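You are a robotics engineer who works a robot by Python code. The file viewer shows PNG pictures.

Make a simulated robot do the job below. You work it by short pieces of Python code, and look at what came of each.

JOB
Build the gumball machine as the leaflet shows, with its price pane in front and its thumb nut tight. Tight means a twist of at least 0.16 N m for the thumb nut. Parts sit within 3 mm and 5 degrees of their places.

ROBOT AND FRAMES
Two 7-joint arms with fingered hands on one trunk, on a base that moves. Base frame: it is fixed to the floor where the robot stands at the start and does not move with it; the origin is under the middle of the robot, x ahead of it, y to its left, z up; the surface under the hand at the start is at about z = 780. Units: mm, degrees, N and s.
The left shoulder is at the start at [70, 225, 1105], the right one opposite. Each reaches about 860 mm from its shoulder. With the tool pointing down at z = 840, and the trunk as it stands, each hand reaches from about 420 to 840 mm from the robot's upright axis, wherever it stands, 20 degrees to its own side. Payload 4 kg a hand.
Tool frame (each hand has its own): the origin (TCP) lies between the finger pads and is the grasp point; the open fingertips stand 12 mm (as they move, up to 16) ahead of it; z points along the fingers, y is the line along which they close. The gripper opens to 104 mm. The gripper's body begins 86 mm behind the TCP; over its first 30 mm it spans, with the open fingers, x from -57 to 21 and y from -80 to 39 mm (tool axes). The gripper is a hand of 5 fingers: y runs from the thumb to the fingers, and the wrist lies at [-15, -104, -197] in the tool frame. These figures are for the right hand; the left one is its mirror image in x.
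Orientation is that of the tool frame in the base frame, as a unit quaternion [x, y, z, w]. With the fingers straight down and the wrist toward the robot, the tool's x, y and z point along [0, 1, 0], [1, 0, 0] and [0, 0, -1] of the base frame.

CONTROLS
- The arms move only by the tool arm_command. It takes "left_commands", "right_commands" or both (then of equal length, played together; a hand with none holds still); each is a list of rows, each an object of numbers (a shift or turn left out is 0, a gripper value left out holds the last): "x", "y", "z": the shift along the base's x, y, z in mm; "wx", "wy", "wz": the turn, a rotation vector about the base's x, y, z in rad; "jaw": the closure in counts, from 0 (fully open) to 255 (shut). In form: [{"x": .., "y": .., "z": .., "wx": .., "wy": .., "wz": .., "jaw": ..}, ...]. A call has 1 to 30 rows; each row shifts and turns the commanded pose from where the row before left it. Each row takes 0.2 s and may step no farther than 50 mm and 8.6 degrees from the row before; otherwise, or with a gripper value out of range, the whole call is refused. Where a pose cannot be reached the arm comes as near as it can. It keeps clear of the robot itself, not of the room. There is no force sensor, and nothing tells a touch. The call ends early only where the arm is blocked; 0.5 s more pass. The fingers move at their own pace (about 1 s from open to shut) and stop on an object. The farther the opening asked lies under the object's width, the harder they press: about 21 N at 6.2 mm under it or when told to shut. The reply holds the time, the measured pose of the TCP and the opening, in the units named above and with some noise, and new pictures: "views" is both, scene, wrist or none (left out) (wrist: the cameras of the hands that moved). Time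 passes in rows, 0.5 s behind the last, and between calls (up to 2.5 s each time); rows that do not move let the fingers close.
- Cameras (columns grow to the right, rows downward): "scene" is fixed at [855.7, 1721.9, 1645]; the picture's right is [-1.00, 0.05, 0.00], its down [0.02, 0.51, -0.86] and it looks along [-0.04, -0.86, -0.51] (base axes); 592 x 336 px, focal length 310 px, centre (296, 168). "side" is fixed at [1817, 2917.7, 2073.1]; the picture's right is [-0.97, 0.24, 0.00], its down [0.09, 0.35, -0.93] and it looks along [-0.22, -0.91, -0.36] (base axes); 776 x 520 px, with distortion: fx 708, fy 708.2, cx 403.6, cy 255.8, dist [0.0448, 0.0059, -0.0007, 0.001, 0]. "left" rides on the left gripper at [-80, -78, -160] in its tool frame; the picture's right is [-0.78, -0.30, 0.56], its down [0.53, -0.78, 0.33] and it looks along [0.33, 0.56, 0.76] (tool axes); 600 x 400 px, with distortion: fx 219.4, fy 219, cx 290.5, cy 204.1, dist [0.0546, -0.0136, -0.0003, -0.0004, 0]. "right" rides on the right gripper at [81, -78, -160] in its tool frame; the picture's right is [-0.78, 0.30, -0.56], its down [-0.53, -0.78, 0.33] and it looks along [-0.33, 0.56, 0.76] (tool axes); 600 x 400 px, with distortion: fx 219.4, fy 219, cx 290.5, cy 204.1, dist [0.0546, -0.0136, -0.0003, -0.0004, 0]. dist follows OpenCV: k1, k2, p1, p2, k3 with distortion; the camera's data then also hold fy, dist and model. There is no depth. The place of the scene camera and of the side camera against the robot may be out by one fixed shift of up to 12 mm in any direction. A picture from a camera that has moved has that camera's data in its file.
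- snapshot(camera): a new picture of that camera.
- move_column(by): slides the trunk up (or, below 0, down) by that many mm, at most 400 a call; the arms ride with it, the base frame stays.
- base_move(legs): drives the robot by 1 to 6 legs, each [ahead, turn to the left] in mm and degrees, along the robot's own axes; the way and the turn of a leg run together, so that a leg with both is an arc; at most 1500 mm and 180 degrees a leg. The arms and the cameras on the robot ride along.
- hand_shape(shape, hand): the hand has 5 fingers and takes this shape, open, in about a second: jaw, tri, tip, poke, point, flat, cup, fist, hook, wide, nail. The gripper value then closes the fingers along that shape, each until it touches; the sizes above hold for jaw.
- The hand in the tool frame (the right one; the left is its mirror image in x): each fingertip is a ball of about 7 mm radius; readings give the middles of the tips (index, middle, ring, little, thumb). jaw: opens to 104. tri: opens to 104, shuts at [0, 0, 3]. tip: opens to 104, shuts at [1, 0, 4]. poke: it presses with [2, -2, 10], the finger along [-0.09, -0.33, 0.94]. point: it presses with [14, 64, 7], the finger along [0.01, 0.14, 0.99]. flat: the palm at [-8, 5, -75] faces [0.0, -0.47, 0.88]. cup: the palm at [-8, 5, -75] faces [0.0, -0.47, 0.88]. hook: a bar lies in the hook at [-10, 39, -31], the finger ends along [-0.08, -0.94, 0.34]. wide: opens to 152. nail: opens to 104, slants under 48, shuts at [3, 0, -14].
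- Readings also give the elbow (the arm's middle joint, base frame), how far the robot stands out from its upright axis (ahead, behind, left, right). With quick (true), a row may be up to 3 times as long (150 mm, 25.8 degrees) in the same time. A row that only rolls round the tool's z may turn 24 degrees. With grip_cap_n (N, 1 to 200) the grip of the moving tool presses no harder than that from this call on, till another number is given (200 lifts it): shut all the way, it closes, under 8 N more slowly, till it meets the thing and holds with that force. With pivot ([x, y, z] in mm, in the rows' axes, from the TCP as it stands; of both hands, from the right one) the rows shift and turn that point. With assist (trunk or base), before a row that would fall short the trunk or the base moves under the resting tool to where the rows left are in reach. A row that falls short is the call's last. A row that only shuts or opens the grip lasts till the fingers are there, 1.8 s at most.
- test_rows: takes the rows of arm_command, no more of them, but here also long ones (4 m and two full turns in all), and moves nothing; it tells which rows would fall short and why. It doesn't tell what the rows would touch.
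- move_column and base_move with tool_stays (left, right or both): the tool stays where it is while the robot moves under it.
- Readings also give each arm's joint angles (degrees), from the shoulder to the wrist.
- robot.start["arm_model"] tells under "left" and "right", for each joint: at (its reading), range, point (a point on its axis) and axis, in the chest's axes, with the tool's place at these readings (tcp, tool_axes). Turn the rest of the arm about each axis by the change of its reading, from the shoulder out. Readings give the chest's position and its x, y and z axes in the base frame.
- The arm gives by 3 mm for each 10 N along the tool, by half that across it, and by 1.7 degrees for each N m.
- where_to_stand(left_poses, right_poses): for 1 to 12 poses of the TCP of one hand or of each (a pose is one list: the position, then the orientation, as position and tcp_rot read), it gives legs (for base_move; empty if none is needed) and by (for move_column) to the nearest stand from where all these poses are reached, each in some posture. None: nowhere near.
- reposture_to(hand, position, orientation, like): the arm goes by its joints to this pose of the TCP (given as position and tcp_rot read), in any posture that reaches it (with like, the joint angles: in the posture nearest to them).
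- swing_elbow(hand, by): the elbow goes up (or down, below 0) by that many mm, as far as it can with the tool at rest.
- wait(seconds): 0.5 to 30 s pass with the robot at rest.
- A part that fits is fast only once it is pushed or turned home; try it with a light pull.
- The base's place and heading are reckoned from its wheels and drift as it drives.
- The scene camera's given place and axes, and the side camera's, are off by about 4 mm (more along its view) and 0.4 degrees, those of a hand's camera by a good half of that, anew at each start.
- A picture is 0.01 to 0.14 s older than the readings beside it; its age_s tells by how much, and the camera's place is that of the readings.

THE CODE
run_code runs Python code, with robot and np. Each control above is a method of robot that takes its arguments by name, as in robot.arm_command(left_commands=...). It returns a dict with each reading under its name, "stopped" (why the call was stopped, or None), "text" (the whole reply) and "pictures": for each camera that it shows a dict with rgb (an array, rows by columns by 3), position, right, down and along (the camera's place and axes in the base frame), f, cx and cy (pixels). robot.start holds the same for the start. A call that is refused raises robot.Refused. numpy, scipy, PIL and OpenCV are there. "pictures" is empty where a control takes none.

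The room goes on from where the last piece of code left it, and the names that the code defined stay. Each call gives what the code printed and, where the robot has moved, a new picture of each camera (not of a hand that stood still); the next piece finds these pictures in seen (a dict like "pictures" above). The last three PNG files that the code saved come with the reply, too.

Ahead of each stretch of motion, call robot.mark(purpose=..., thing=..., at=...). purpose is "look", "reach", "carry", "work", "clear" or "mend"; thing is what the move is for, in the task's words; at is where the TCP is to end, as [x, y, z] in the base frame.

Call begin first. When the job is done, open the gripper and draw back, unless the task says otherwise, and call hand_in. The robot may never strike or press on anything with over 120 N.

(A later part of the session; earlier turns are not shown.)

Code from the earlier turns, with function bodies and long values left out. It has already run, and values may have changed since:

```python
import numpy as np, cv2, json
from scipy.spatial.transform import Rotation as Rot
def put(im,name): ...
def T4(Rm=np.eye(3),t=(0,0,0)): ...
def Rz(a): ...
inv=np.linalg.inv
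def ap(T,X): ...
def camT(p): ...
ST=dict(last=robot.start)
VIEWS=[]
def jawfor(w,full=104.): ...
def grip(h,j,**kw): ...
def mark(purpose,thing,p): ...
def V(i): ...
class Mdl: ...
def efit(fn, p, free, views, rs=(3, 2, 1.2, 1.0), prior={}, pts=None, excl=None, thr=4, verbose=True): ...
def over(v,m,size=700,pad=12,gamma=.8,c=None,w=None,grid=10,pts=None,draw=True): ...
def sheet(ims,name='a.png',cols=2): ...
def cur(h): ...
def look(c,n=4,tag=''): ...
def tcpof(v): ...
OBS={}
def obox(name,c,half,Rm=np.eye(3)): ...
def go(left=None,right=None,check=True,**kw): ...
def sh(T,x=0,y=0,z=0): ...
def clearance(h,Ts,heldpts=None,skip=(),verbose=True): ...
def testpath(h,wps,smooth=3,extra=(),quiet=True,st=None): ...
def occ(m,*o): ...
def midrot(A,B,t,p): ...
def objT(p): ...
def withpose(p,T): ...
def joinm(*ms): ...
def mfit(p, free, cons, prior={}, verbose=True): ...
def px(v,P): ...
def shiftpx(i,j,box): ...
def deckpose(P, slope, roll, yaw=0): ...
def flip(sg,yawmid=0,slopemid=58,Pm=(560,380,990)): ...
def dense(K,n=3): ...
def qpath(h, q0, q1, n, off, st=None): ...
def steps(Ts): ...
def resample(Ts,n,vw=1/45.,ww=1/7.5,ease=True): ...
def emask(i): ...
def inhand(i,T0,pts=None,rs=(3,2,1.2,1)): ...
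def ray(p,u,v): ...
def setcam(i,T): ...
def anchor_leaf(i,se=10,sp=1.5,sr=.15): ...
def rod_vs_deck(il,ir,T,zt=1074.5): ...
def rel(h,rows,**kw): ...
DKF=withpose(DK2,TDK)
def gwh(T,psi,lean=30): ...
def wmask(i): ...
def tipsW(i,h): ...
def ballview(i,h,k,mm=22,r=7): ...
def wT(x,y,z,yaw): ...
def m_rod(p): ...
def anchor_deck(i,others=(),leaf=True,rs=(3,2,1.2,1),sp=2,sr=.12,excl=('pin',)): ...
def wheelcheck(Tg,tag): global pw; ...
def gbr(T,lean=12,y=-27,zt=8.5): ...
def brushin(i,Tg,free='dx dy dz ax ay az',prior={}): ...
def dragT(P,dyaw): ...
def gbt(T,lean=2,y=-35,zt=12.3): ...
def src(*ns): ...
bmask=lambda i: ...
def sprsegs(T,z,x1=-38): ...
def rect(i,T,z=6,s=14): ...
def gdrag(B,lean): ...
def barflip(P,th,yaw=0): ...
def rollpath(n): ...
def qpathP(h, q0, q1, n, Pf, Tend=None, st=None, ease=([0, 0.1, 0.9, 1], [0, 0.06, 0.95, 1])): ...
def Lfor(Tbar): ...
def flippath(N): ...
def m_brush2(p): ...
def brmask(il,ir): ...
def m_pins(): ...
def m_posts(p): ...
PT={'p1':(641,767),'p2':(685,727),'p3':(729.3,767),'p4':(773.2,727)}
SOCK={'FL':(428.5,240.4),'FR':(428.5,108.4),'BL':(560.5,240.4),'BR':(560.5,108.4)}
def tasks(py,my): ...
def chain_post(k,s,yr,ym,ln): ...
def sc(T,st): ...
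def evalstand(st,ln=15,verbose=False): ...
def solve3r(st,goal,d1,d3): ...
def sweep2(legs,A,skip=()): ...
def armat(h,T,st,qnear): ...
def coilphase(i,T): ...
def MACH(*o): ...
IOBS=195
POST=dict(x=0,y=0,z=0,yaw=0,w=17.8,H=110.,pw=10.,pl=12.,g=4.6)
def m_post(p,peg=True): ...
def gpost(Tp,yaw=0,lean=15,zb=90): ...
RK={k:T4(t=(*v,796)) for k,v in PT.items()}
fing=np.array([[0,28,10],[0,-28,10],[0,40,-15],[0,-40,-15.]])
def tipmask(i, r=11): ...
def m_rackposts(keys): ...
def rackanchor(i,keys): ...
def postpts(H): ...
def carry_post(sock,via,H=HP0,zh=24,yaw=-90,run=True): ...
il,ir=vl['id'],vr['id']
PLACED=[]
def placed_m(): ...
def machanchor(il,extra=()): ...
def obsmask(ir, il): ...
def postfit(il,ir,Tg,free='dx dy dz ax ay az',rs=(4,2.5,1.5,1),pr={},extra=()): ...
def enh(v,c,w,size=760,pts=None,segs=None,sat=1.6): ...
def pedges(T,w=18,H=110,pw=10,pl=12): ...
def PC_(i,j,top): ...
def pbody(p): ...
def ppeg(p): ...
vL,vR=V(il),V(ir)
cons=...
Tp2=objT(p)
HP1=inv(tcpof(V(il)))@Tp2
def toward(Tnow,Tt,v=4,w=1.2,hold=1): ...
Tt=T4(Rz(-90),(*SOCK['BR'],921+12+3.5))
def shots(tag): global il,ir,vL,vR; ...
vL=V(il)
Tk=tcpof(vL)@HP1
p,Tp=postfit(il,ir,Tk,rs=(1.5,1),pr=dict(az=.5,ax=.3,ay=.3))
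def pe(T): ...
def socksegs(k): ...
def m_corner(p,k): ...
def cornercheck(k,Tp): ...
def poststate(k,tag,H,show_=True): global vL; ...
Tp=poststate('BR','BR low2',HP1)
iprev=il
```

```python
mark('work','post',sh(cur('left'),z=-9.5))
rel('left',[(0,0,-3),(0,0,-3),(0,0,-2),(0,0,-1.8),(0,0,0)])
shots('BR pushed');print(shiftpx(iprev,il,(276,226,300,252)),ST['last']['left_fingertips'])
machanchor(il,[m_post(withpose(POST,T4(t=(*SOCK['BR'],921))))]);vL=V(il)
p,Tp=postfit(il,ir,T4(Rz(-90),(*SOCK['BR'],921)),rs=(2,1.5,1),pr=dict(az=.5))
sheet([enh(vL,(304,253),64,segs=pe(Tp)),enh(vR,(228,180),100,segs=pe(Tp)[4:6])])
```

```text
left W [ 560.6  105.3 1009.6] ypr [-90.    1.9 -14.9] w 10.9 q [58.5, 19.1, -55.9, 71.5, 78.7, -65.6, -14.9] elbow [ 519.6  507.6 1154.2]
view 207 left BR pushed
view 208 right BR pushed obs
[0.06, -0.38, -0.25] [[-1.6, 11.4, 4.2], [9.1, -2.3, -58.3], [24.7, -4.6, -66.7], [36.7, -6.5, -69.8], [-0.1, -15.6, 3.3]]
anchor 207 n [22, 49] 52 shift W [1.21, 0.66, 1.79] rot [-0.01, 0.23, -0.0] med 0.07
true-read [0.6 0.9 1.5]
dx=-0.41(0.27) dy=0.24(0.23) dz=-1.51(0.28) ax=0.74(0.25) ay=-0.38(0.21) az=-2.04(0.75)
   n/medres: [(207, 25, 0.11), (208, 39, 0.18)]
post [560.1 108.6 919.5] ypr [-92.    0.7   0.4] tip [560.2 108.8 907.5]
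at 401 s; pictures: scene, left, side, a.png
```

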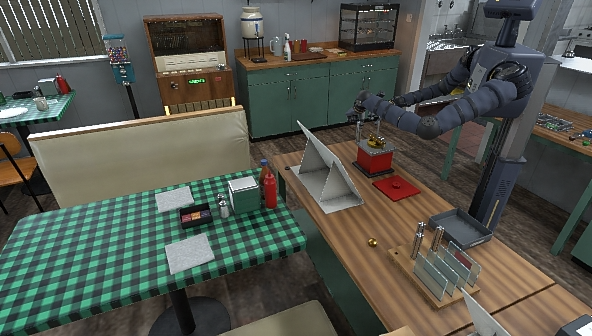

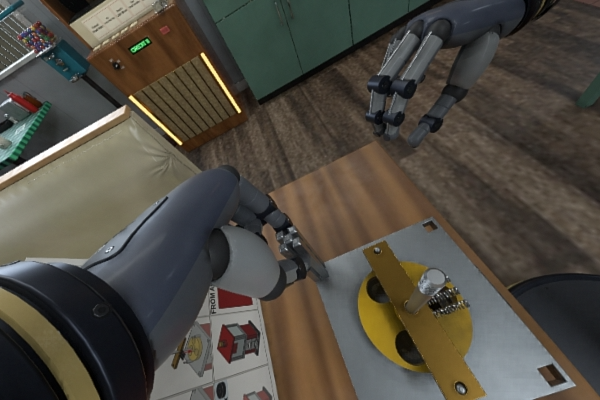

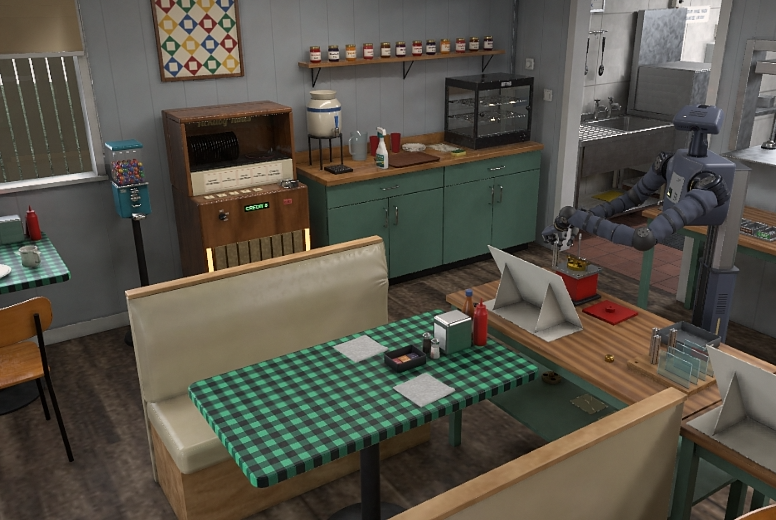

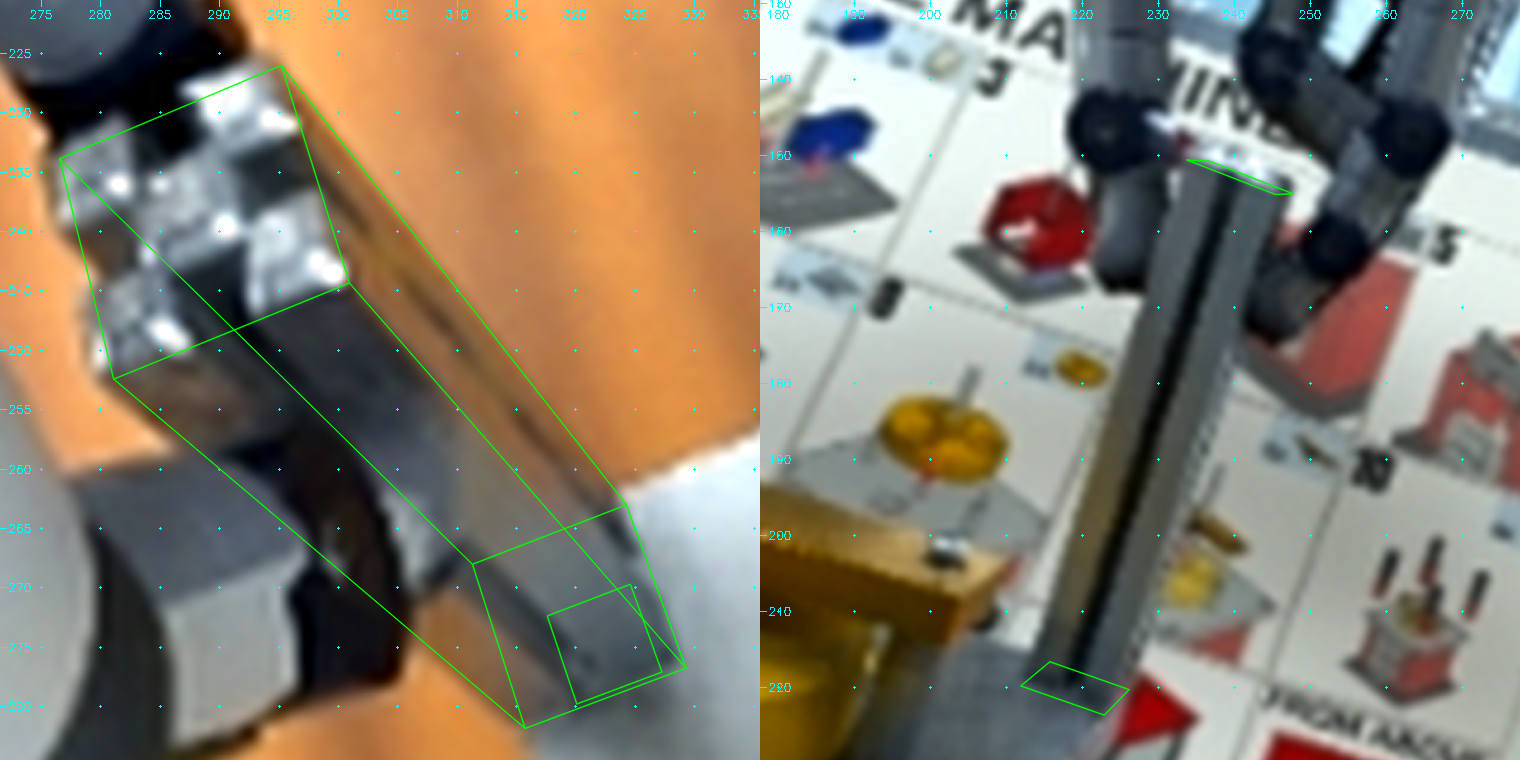

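```python
i0=ir
rel('left',[(0,0,-1.5),(0,0,0)])
shots('BR pushed2');i1=ir;print(shiftpx(i0,ir,(232,144,248,158)),shiftpx(iprev,il,(276,226,300,252)))
rel('left',[(0,0,2.5),(0,0,2.2)])
shots('BR pulled');print(shiftpx(i1,ir,(232,144,248,158)),shiftpx(i1,ir,(210,212,228,224)),shiftpx(iprev,il,(276,226,300,252)),shiftpx(i1,ir,(150,235,215,280)))
sheet([enh(V(i1),(228,185),90),enh(vR,(228,185),90)])
```

```text
left W [ 561.6  105.4 1009.6] ypr [-90.    2.  -14.8] w 10.9 q [58.5, 19.1, -55.8, 71.4, 78.7, -65.5, -15.1] elbow [ 519.6  507.6 1154.2]
view 209 left BR pushed2
view 210 right BR pushed2 obs
[0.02, 0.0, 0.12] [0.06, -0.56, -0.19]
left W [ 561.7  106.6 1010.5] ypr [-90.    1.8 -14.9] w 10.9 q [58.6, 19.2, -55.8, 71.6, 78.7, -65.9, -14.8] elbow [ 521.9  507.6 1153.5]
view 211 left BR pulled
view 212 right BR pulled obs
[0.18, -0.19, -0.69] [0.03, -0.25, -0.25] [0.09, -0.38, 0.38] [0.02, -0.31, -0.12]
at 402 s; pictures: scene, side, a.png
```

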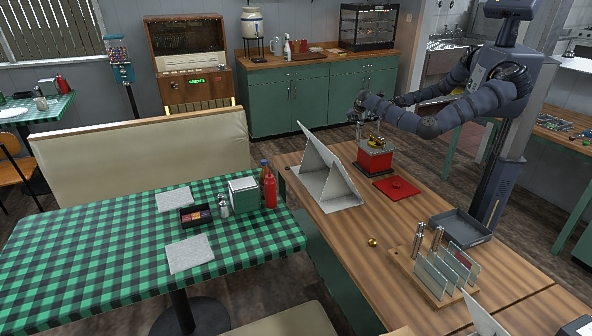

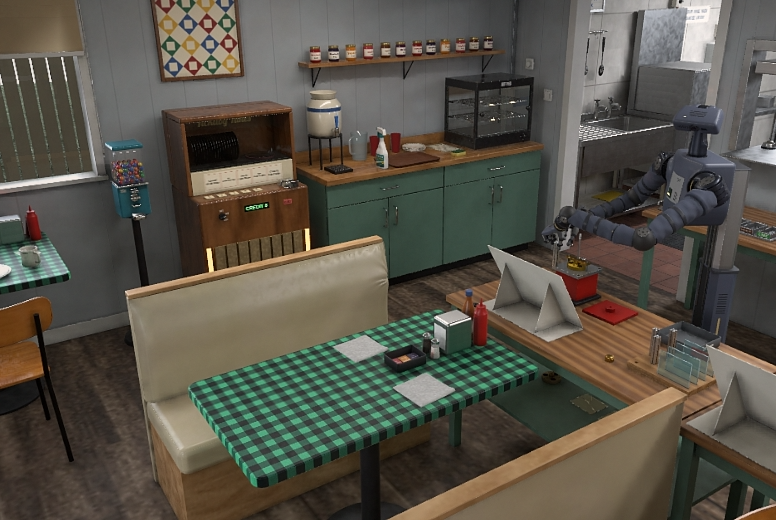

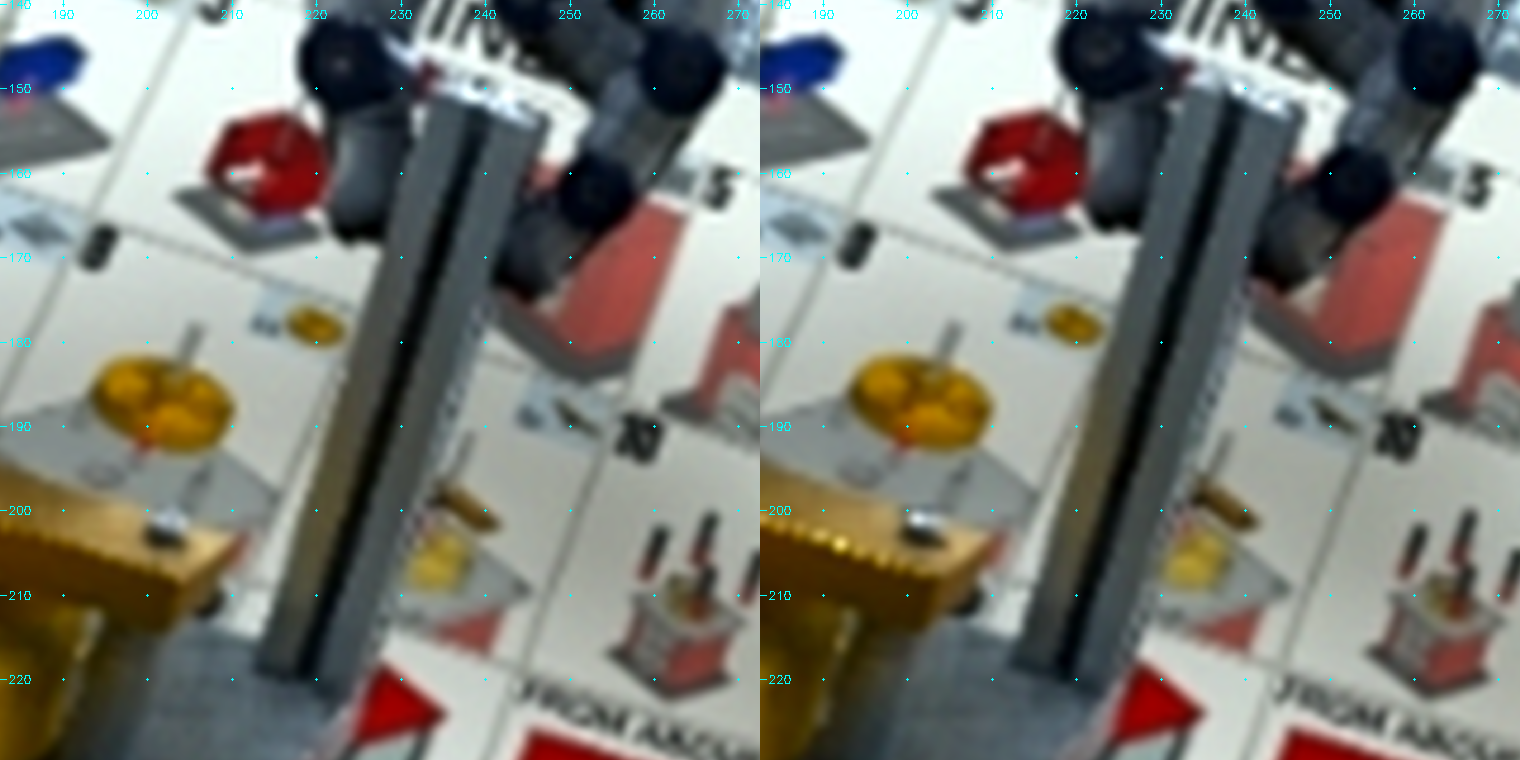

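```python
rel('left',[(0,0,1),(0,0,1)])
shots('BR pulled2');print(shiftpx(i1,ir,(232,144,248,158)),shiftpx(i1,ir,(210,212,228,224)),shiftpx(iprev,il,(276,226,300,252)),shiftpx(i1,ir,(150,235,215,280)),shiftpx(i1,ir,(180,190,212,212)),shiftpx(i1,ir,(240,160,290,200)))
sheet([enh(V(i1),(220,215),40),enh(vR,(220,215),40)])
```

```text
left W [ 562.3  106.3 1013.2] ypr [-90.    1.9 -14.9] w 10.9 q [58.8, 19.3, -55.7, 71.8, 78.7, -66.0, -14.7] elbow [ 522.2  505.1 1155.2]
view 213 left BR pulled2
view 214 right BR pulled2 obs
[0.53, -0.06, -1.5] [0.04, -0.25, -0.38] [0.08, -0.38, 0.38] [0.02, -0.31, -0.12] [0.02, -0.38, -0.12] [0.05, -0.19, -0.31]
at 403 s; pictures: scene, side, a.png
```

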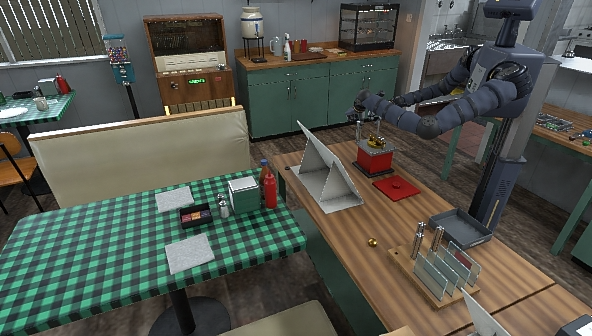

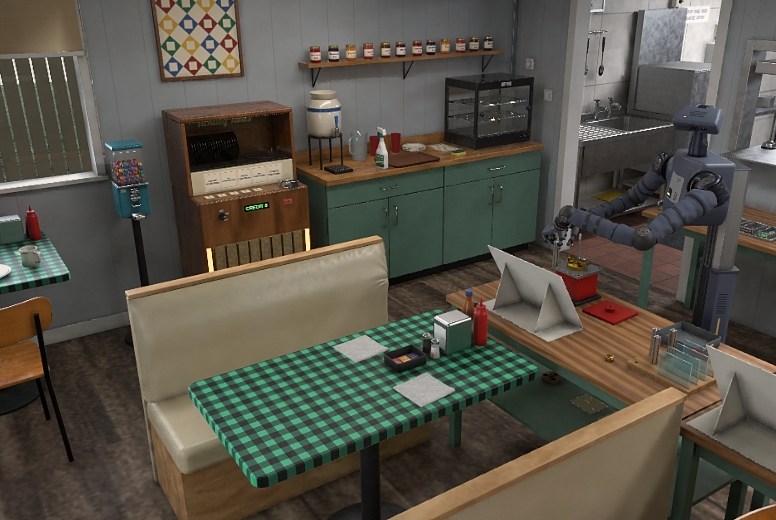

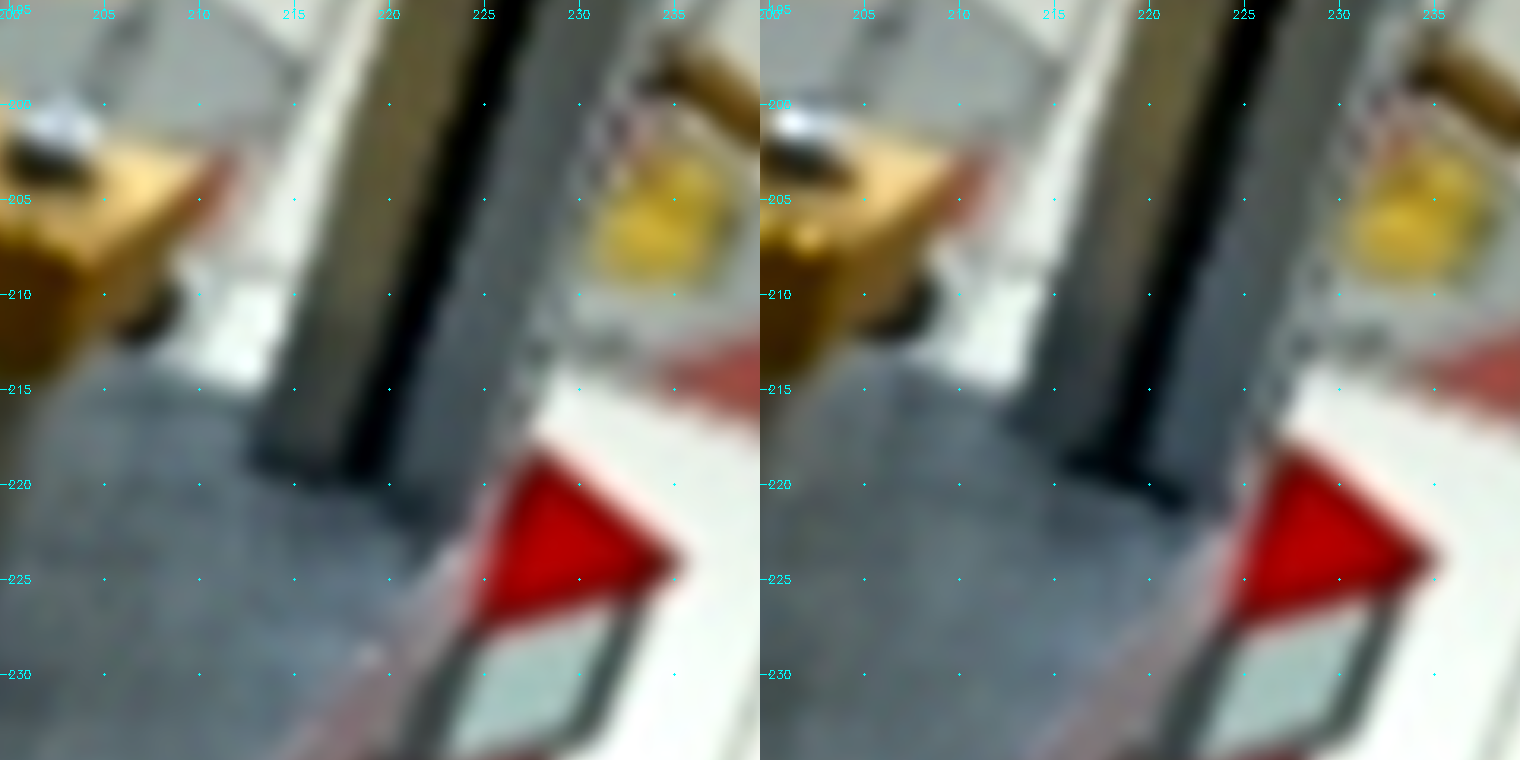

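```python
def release_and_fetch(sock,nxt,via,down=0,thing='post'):
    Tc=cur('left')
    if down: rel('left',[(0,0,-down/2),(0,0,-down/2)])
    mark('clear','post',sh(Tc,z=45))
    rel('left',[(0,0,.8 if not down else 0,jawfor(36))])
    PLACED.append(T4(t=(*SOCK[sock],921)));obox('s'+sock,(*SOCK[sock],975),(9,9,54))
    if nxt is None: return
    Tc=cur('left');Tg=gpost(RK[nxt]);Th=sh(Tg,z=38)
    WL=[(sh(Tc,z=42),20,jawfor(40))]+[(midrot(Tc,Th,t,P),v,jawfor(42),8) for t,P,v in via]+[(sh(Th,z=25,y=-15),40,jawfor(42),8),(Th,18,jawfor(42))]
    ok,Ts=testpath('left',WL,quiet=False,extra=[Tg]);c=clearance('left',Ts,fing)
    assert ok and c[:,0].min()>8 and c[3:,1].min()>6
    mark('reach',thing,Tg);go(left=WL,hold=1)
release_and_fetch('BR','p2',[(.2,(595,240,1075),48),(.65,(645,500,1030),48)],down=3)
il=look('left',4,'p2 hover')['id'];ir=look('right',4,'BR placed')['id'];setcam(ir,camT(V(IOBS)))
RK={k:T4(t=(*v,798)) for k,v in PT.items()}
def m_rackposts(keys):
    ms=[m_post(withpose(POST,RK[k]),peg=False) for k in keys]
    j=joinm(*ms);j.tags=ms[0].tags;return j
off=rackanchor(il,['p1','p2','p3'])
p=efit(lambda p:occ(m_post(p,False),*MACH()),withpose(POST,PLACED[0]),'dy dz ax',[V(ir)],rs=(2,1.2,1))
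sheet([over(V(il),m_rackposts(['p1','p2','p3']),size=760),enh(V(ir),(228,185),100,segs=pe(PLACED[0])[4:6])])
```

```text
left W [ 562.8  105.4 1011.9] ypr [-90.1   1.9 -14.9] w 10.9 q [58.7, 19.1, -55.7, 71.5, 78.7, -65.9, -14.9] elbow [ 525.5  506.3 1155. ]
left W [ 562.3  105.2 1011.4] ypr [-90.1   1.9 -14.9] w 37.5 q [58.6, 19.1, -55.7, 71.5, 78.7, -65.9, -14.9] elbow [ 520.6  505.5 1152.2]
left every row is in reach
hand [23, 25, 35, 50, 67, 94, 122, 153, 171, 166, 163, 172, 189, 174, 140, 110, 85, 70, 59, 50, 46]
held [15, 15, 15, 17, 22, 58, 104, 139, 152, 174, 167, 157, 162, 176, 154, 118, 83, 51, 33, 25, 22]
left W [684.6 728.7 924.6] ypr [ -0.1  -0.3 -14.7] w 42.8 q [45.9, 101.5, -94.1, 97.9, 32.9, -6.2, 90.6] elbow [ 388.9  870.7 1341.6]
   err [-0.4  0.5 -2.6] [ 0.3  0.2 -0.1] rows 21
view 215 left p2 hover
view 216 right BR placed
anchor 215 n [110] 0 shift W [-1.79, 0.97, 1.33] rot [0.5, -0.01, -0.01] med 0.18
true-read [-0.3  0.3  1.9]
dy=0.12(0.22) dz=-0.86(0.23) ax=-0.19(0.20)
   n/medres: [(216, 54, 0.2)]
at 410 s; pictures: scene, left, side, a.png
```

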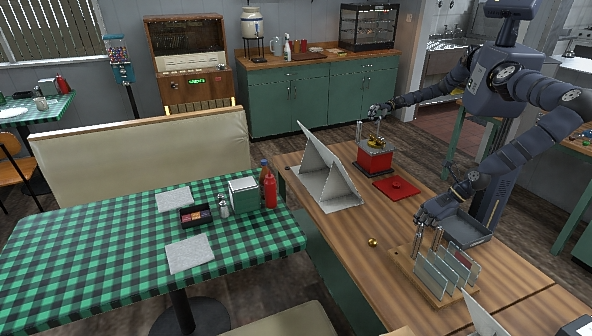

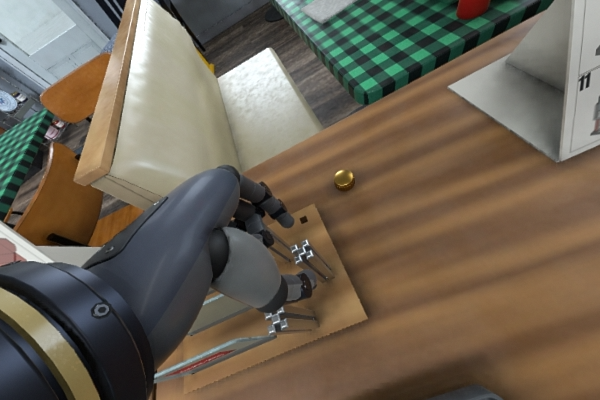

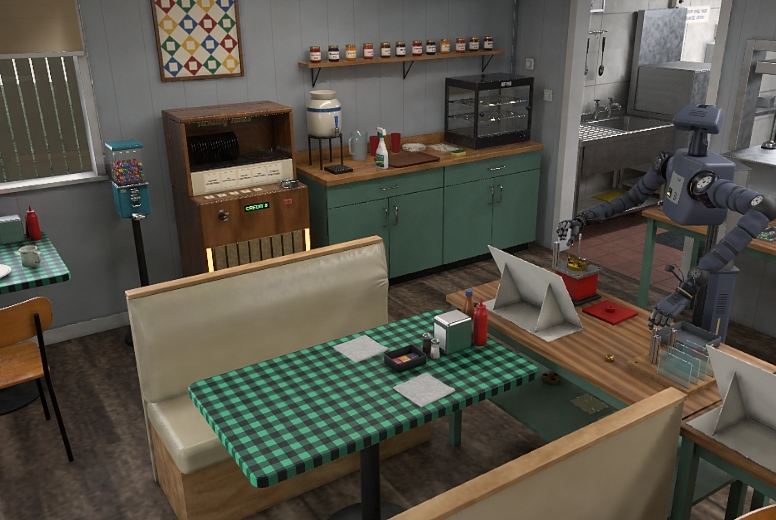

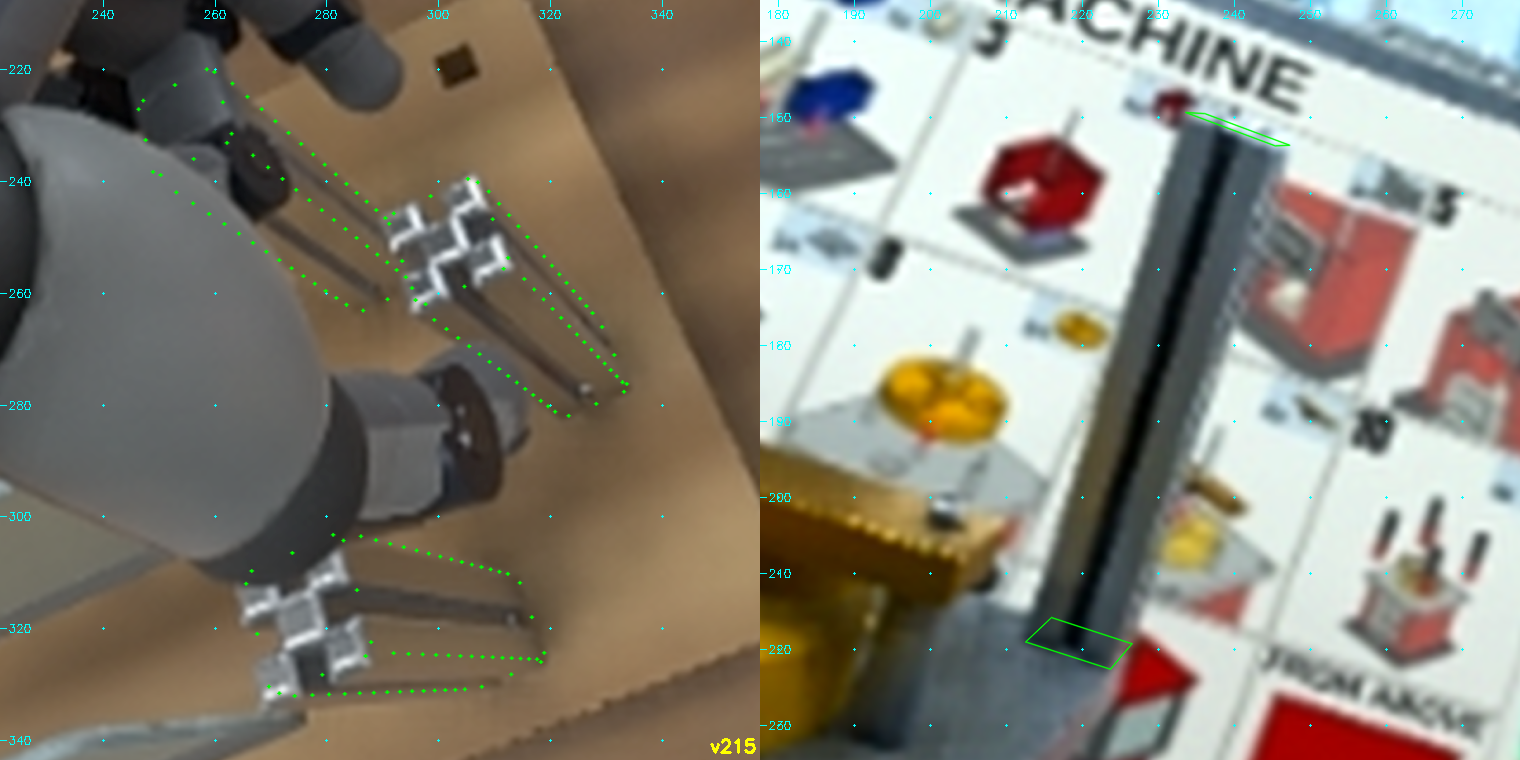

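```python
def pick_post(k,off,sock):
    Tg=sh(gpost(RK[k],zb=88),*(-off*[1,1,.5]))
    go(left=[(sh(Tg,z=14),14,jawfor(36)),(Tg,9,jawfor(30))],quiet=True)
    grip('left',255,grip_cap_n=12);del OBS[k]
    mark('carry','post',gpost(T4(t=(*SOCK[sock],921)),-90))
    rel('left',[(0,0,3),(0,0,7),(0,0,10),(0,0,12)]);print(ST['last']['left_fingertips'])
    v=look('left',4,k+' lifted');print('vs first',shiftpx(198,v['id'],(276,224,302,254)),shiftpx(198,v['id'],(312,264,332,282)));return v
v=pick_post('p2',off,'BL')
put(enh(v,(304,253),70),'a.png')
assert 8<ST['last']['left_gripper_width']<16
Th=carry_post('BL',[(.1,(672,660,975),30),(.6,(610,430,1055),45)],H=HP1,zh=21)
shots('BL hover');Tk=cur('left')@HP1;machanchor(il,[m_post(withpose(POST,Tk))]);vL=V(il)
Tk=tcpof(vL)@HP1;print('by hand',Tk[:3,3],shiftpx(199,il,(276,226,300,252)))
p,Tp=postfit(il,ir,Tk,rs=(3,2,1.5,1),pr=dict(az=.7));cornercheck('BL',Tp)
sheet([enh(vL,(304,253),64,segs=pe(Tp)),enh(vR,px(vR,ap(Tp,[0,0,45])),90,segs=pe(Tp)+socksegs('BL'))],'b.png')
```

```text
left W [686.3 728.1 889.4] ypr [ -0.2   0.3 -15. ] w 14.3 q [71.4, 97.9, -120.6, 93.6, 15.1, -5.9, 105.3] elbow [ 393.8  870.1 1309.9]
   tips [[-0.9, 13.1, 3.5], [8.3, -3.2, -52.5], [24.9, -7.3, -60.1], [35.4, -7.8, -65.8], [-0.1, -13.6, 2.9]]
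left W [685.5 728.3 922. ] ypr [ -0.1   0.1 -14.9] w 14.2 q [49.6, 101.2, -97.6, 97.6, 29.8, -6.2, 93.0] elbow [ 388.8  873.3 1338. ]
[[-0.9, 13.1, 3.5], [8.3, -2.2, -59.1], [24.8, -4.2, -65.4], [36.9, -6.3, -70.4], [-0.1, -13.6, 2.9]]
view 217 left p2 lifted
vs first [0.06, -0.75, -1.06] [0.82, 1.25, 1.62]
left every row is in reach
hand [41, 46, 60, 84, 109, 138, 171, 208, 196, 185, 181, 180, 181, 184, 183, 169, 148, 128, 108, 92, 82, 79, 78]
held [22, 27, 40, 59, 84, 104, 117, 129, 141, 148, 153, 157, 144, 123, 103, 83, 65, 49, 31, 22, 16, 10, 8]
mutual 195
left W [ 562.8  239.  1032.8] ypr [-89.4   2.  -14.9] w 13.6 q [-65.0, 147.0, 33.8, 95.9, -7.0, 22.7, 120.6] elbow [ 554.3  581.2 1413.9]
   err [ 0.7 -0.2 -0.3] [-0.1 -0.1  0.4] rows 24
view 218 left BL hover
view 219 right BL hover obs
anchor 218 n [45, 73] 89 shift W [1.14, 1.24, 0.84] rot [0.2, 0.16, -0.06] med 0.06
true-read [0.4 0.8 0.9]
by hand [561.3 240.7 942.6] [0.09, -1.81, -3.12]
dx=-0.29(0.16) dy=1.07(0.17) dz=2.27(0.16) ax=2.34(0.19) ay=0.19(0.16) az=-0.29(0.43)
   n/medres: [(218, 35, 0.13), (219, 46, 0.21)]
post [561.  241.8 944.9] ypr [-90.    2.1  -0.3] tip [560.9 242.2 932.9]
dx=-0.04(30.00) dy=0.42(0.10)
   n/medres: [(218, 14, 0.06)]
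at 420 s; pictures: scene, left, side, a.png, b.png
```

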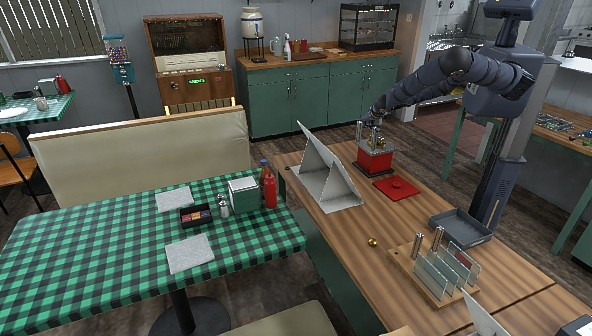

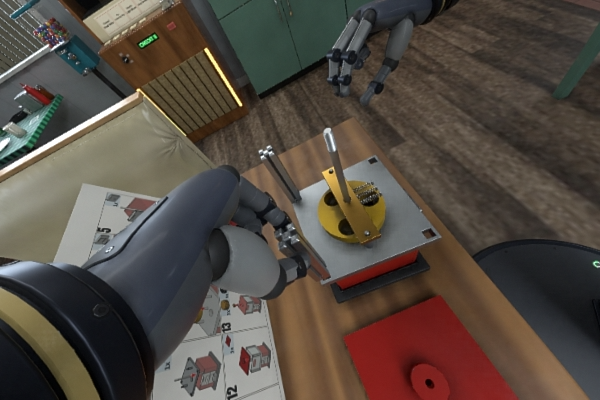

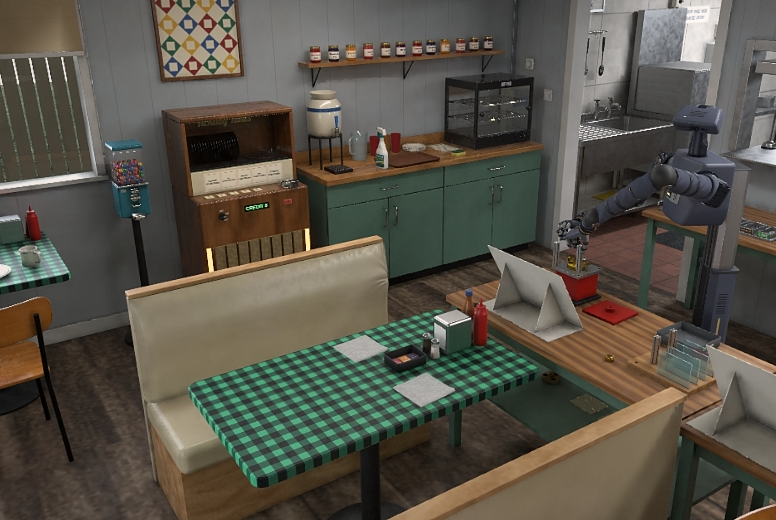

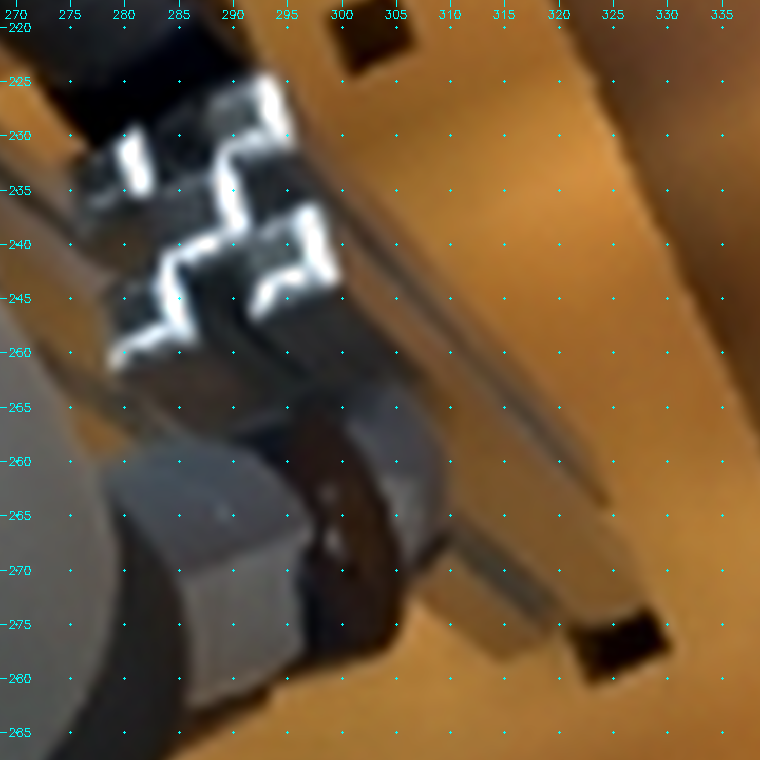

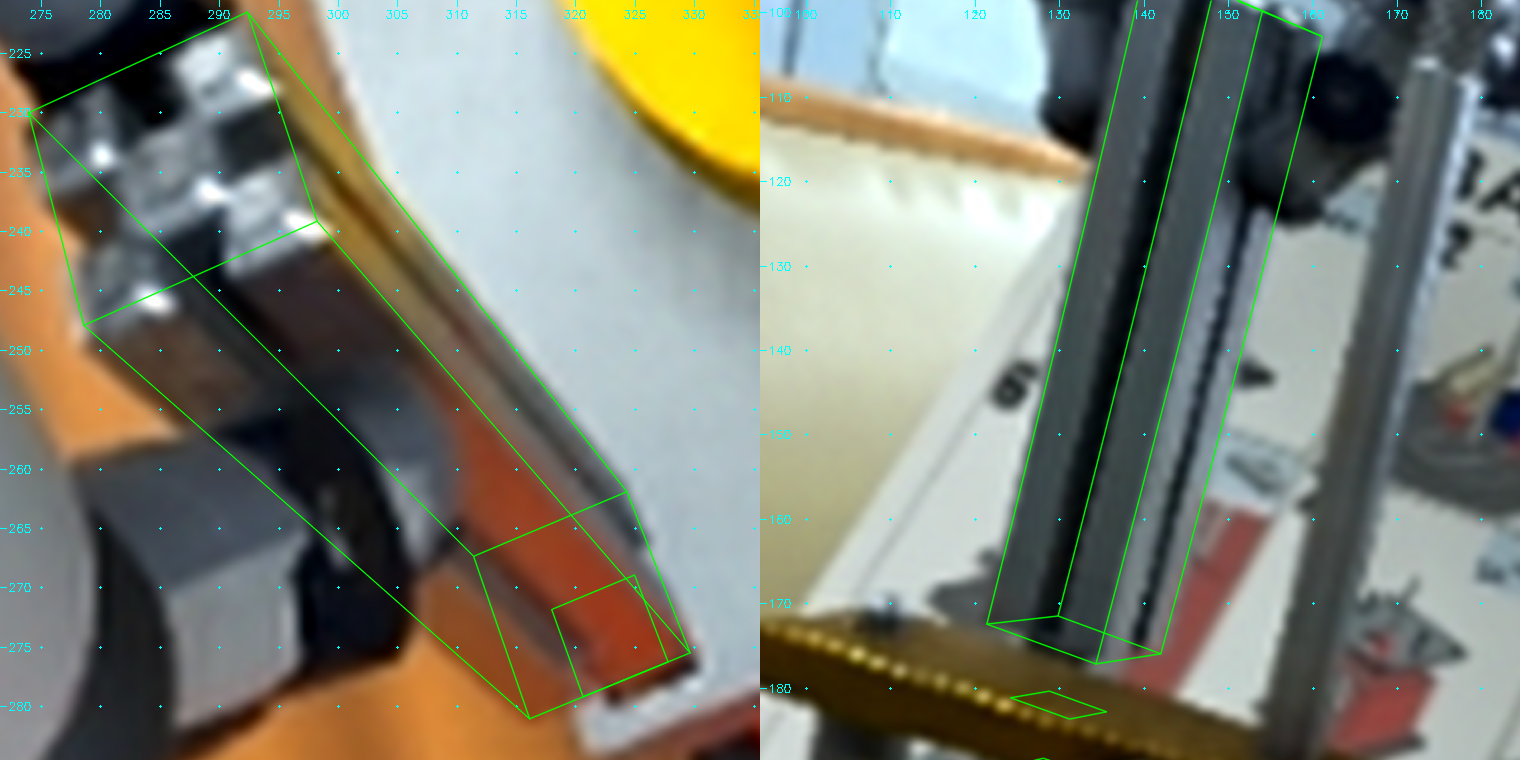

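```python
HP2=inv(tcpof(vL))@Tp
toward(Tp,T4(Rz(-90),(*SOCK['BL'],921+12+3)))
Tp=poststate('BL','BL low',HP2)
```

```text
left W [ 561.7  241.7 1023.8] ypr [-89.9   3.9 -14.8] w 15.1 q [-67.0, 145.2, 34.8, 96.5, -5.5, 21.1, 116.6] elbow [ 556.3  584.6 1403.5]
   err [-0.1  0.7 -0.2] [ 0.3  0.3 -0. ] rows 6
view 220 left BL low
view 221 right BL low obs
anchor 220 n [42, 72] 85 shift W [0.61, 1.02, 0.58] rot [0.15, 0.18, -0.11] med 0.06
true-read [-0.2  0.8  0.5]
by hand [559.4 241.5 935.5] tip [559.4 241.6 923.5]
dx=-1.18(0.20) dy=0.25(0.18) dz=0.26(0.20) ax=0.03(0.23) ay=1.18(0.22) az=-3.71(0.56)
   n/medres: [(220, 35, 0.11), (221, 26, 0.35)]
post [558.2 241.8 935.8] ypr [-93.7   0.3  -1.5] tip [557.9 241.9 923.8]
dx=-0.01(30.00) dy=0.45(0.10)
   n/medres: [(220, 14, 0.05)]
tip - socket [-2.6  1.5  2.8]
at 421 s; pictures: scene, left, side, a.png
```

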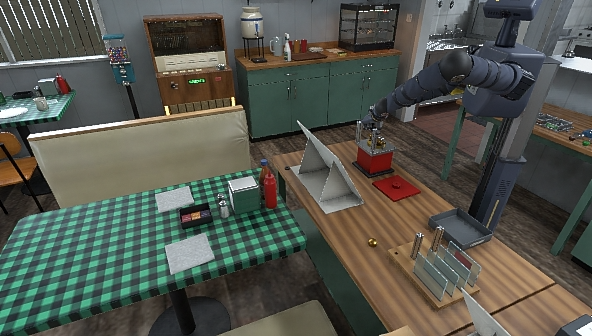

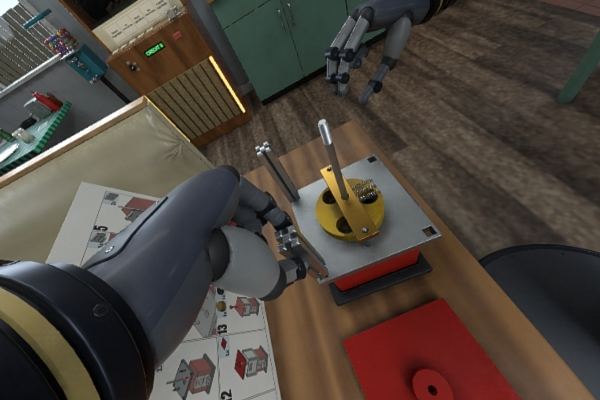

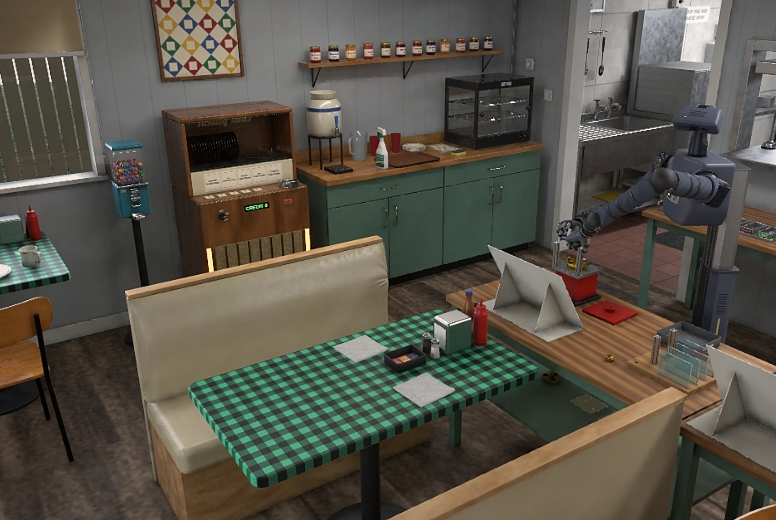

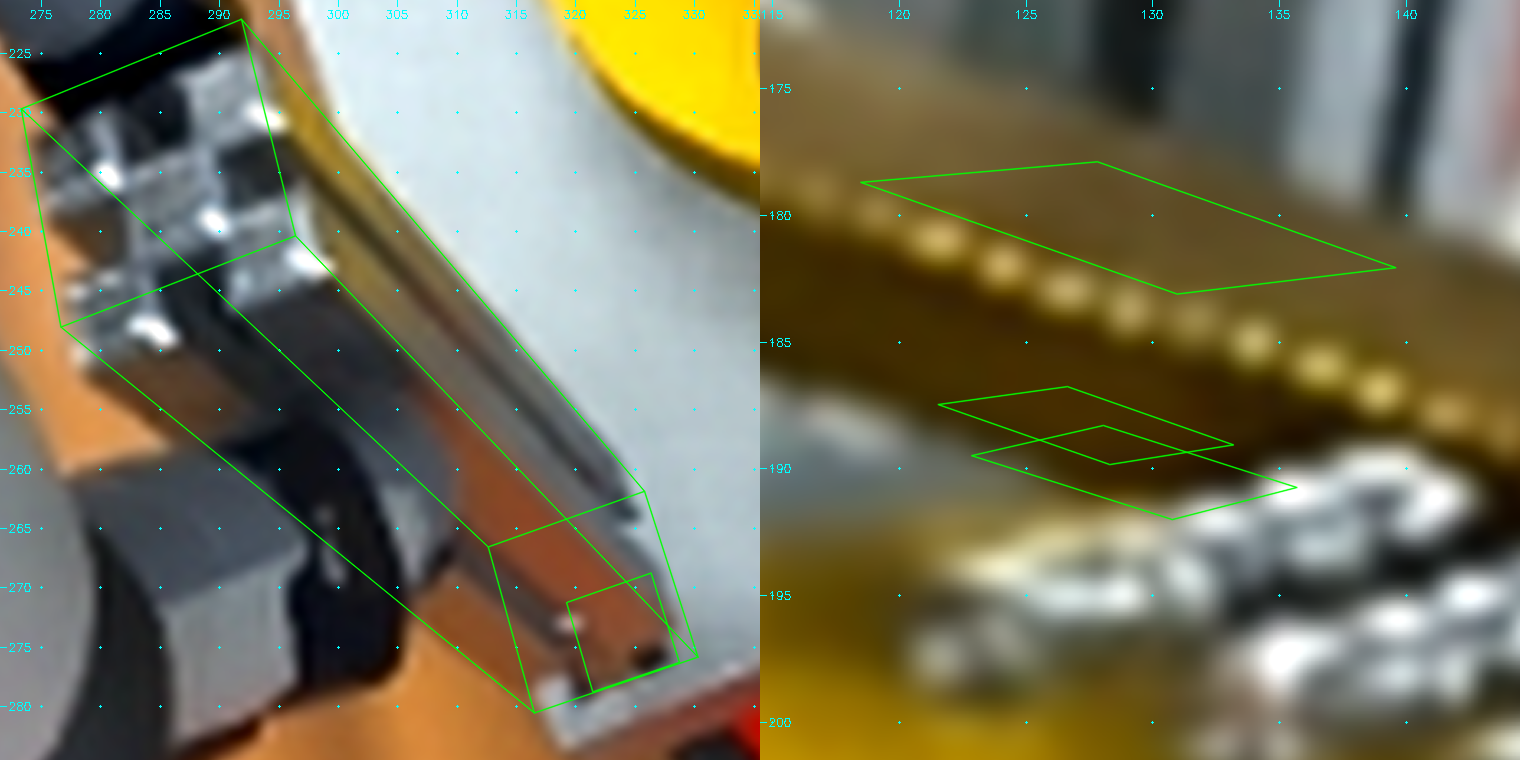

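```python
for i in(217,218,220): print(i,VIEWS[i]['tips'][[0,4]].tolist())
sheet([enh(V(218),(304,253),64),enh(V(220),(304,253),64),enh(V(221),(142,140),90),enh(V(220),(324,273),24)])
```

```text
217 [[-0.9, 13.1, 3.5], [-0.1, -13.6, 2.9]]
218 [[-0.9, 13.1, 3.5], [-1.6, -12.7, 2.1]]
220 [[-1.9, 11.8, 3.4], [0.0, -13.3, 2.6]]
at 421 s; pictures: a.png
```

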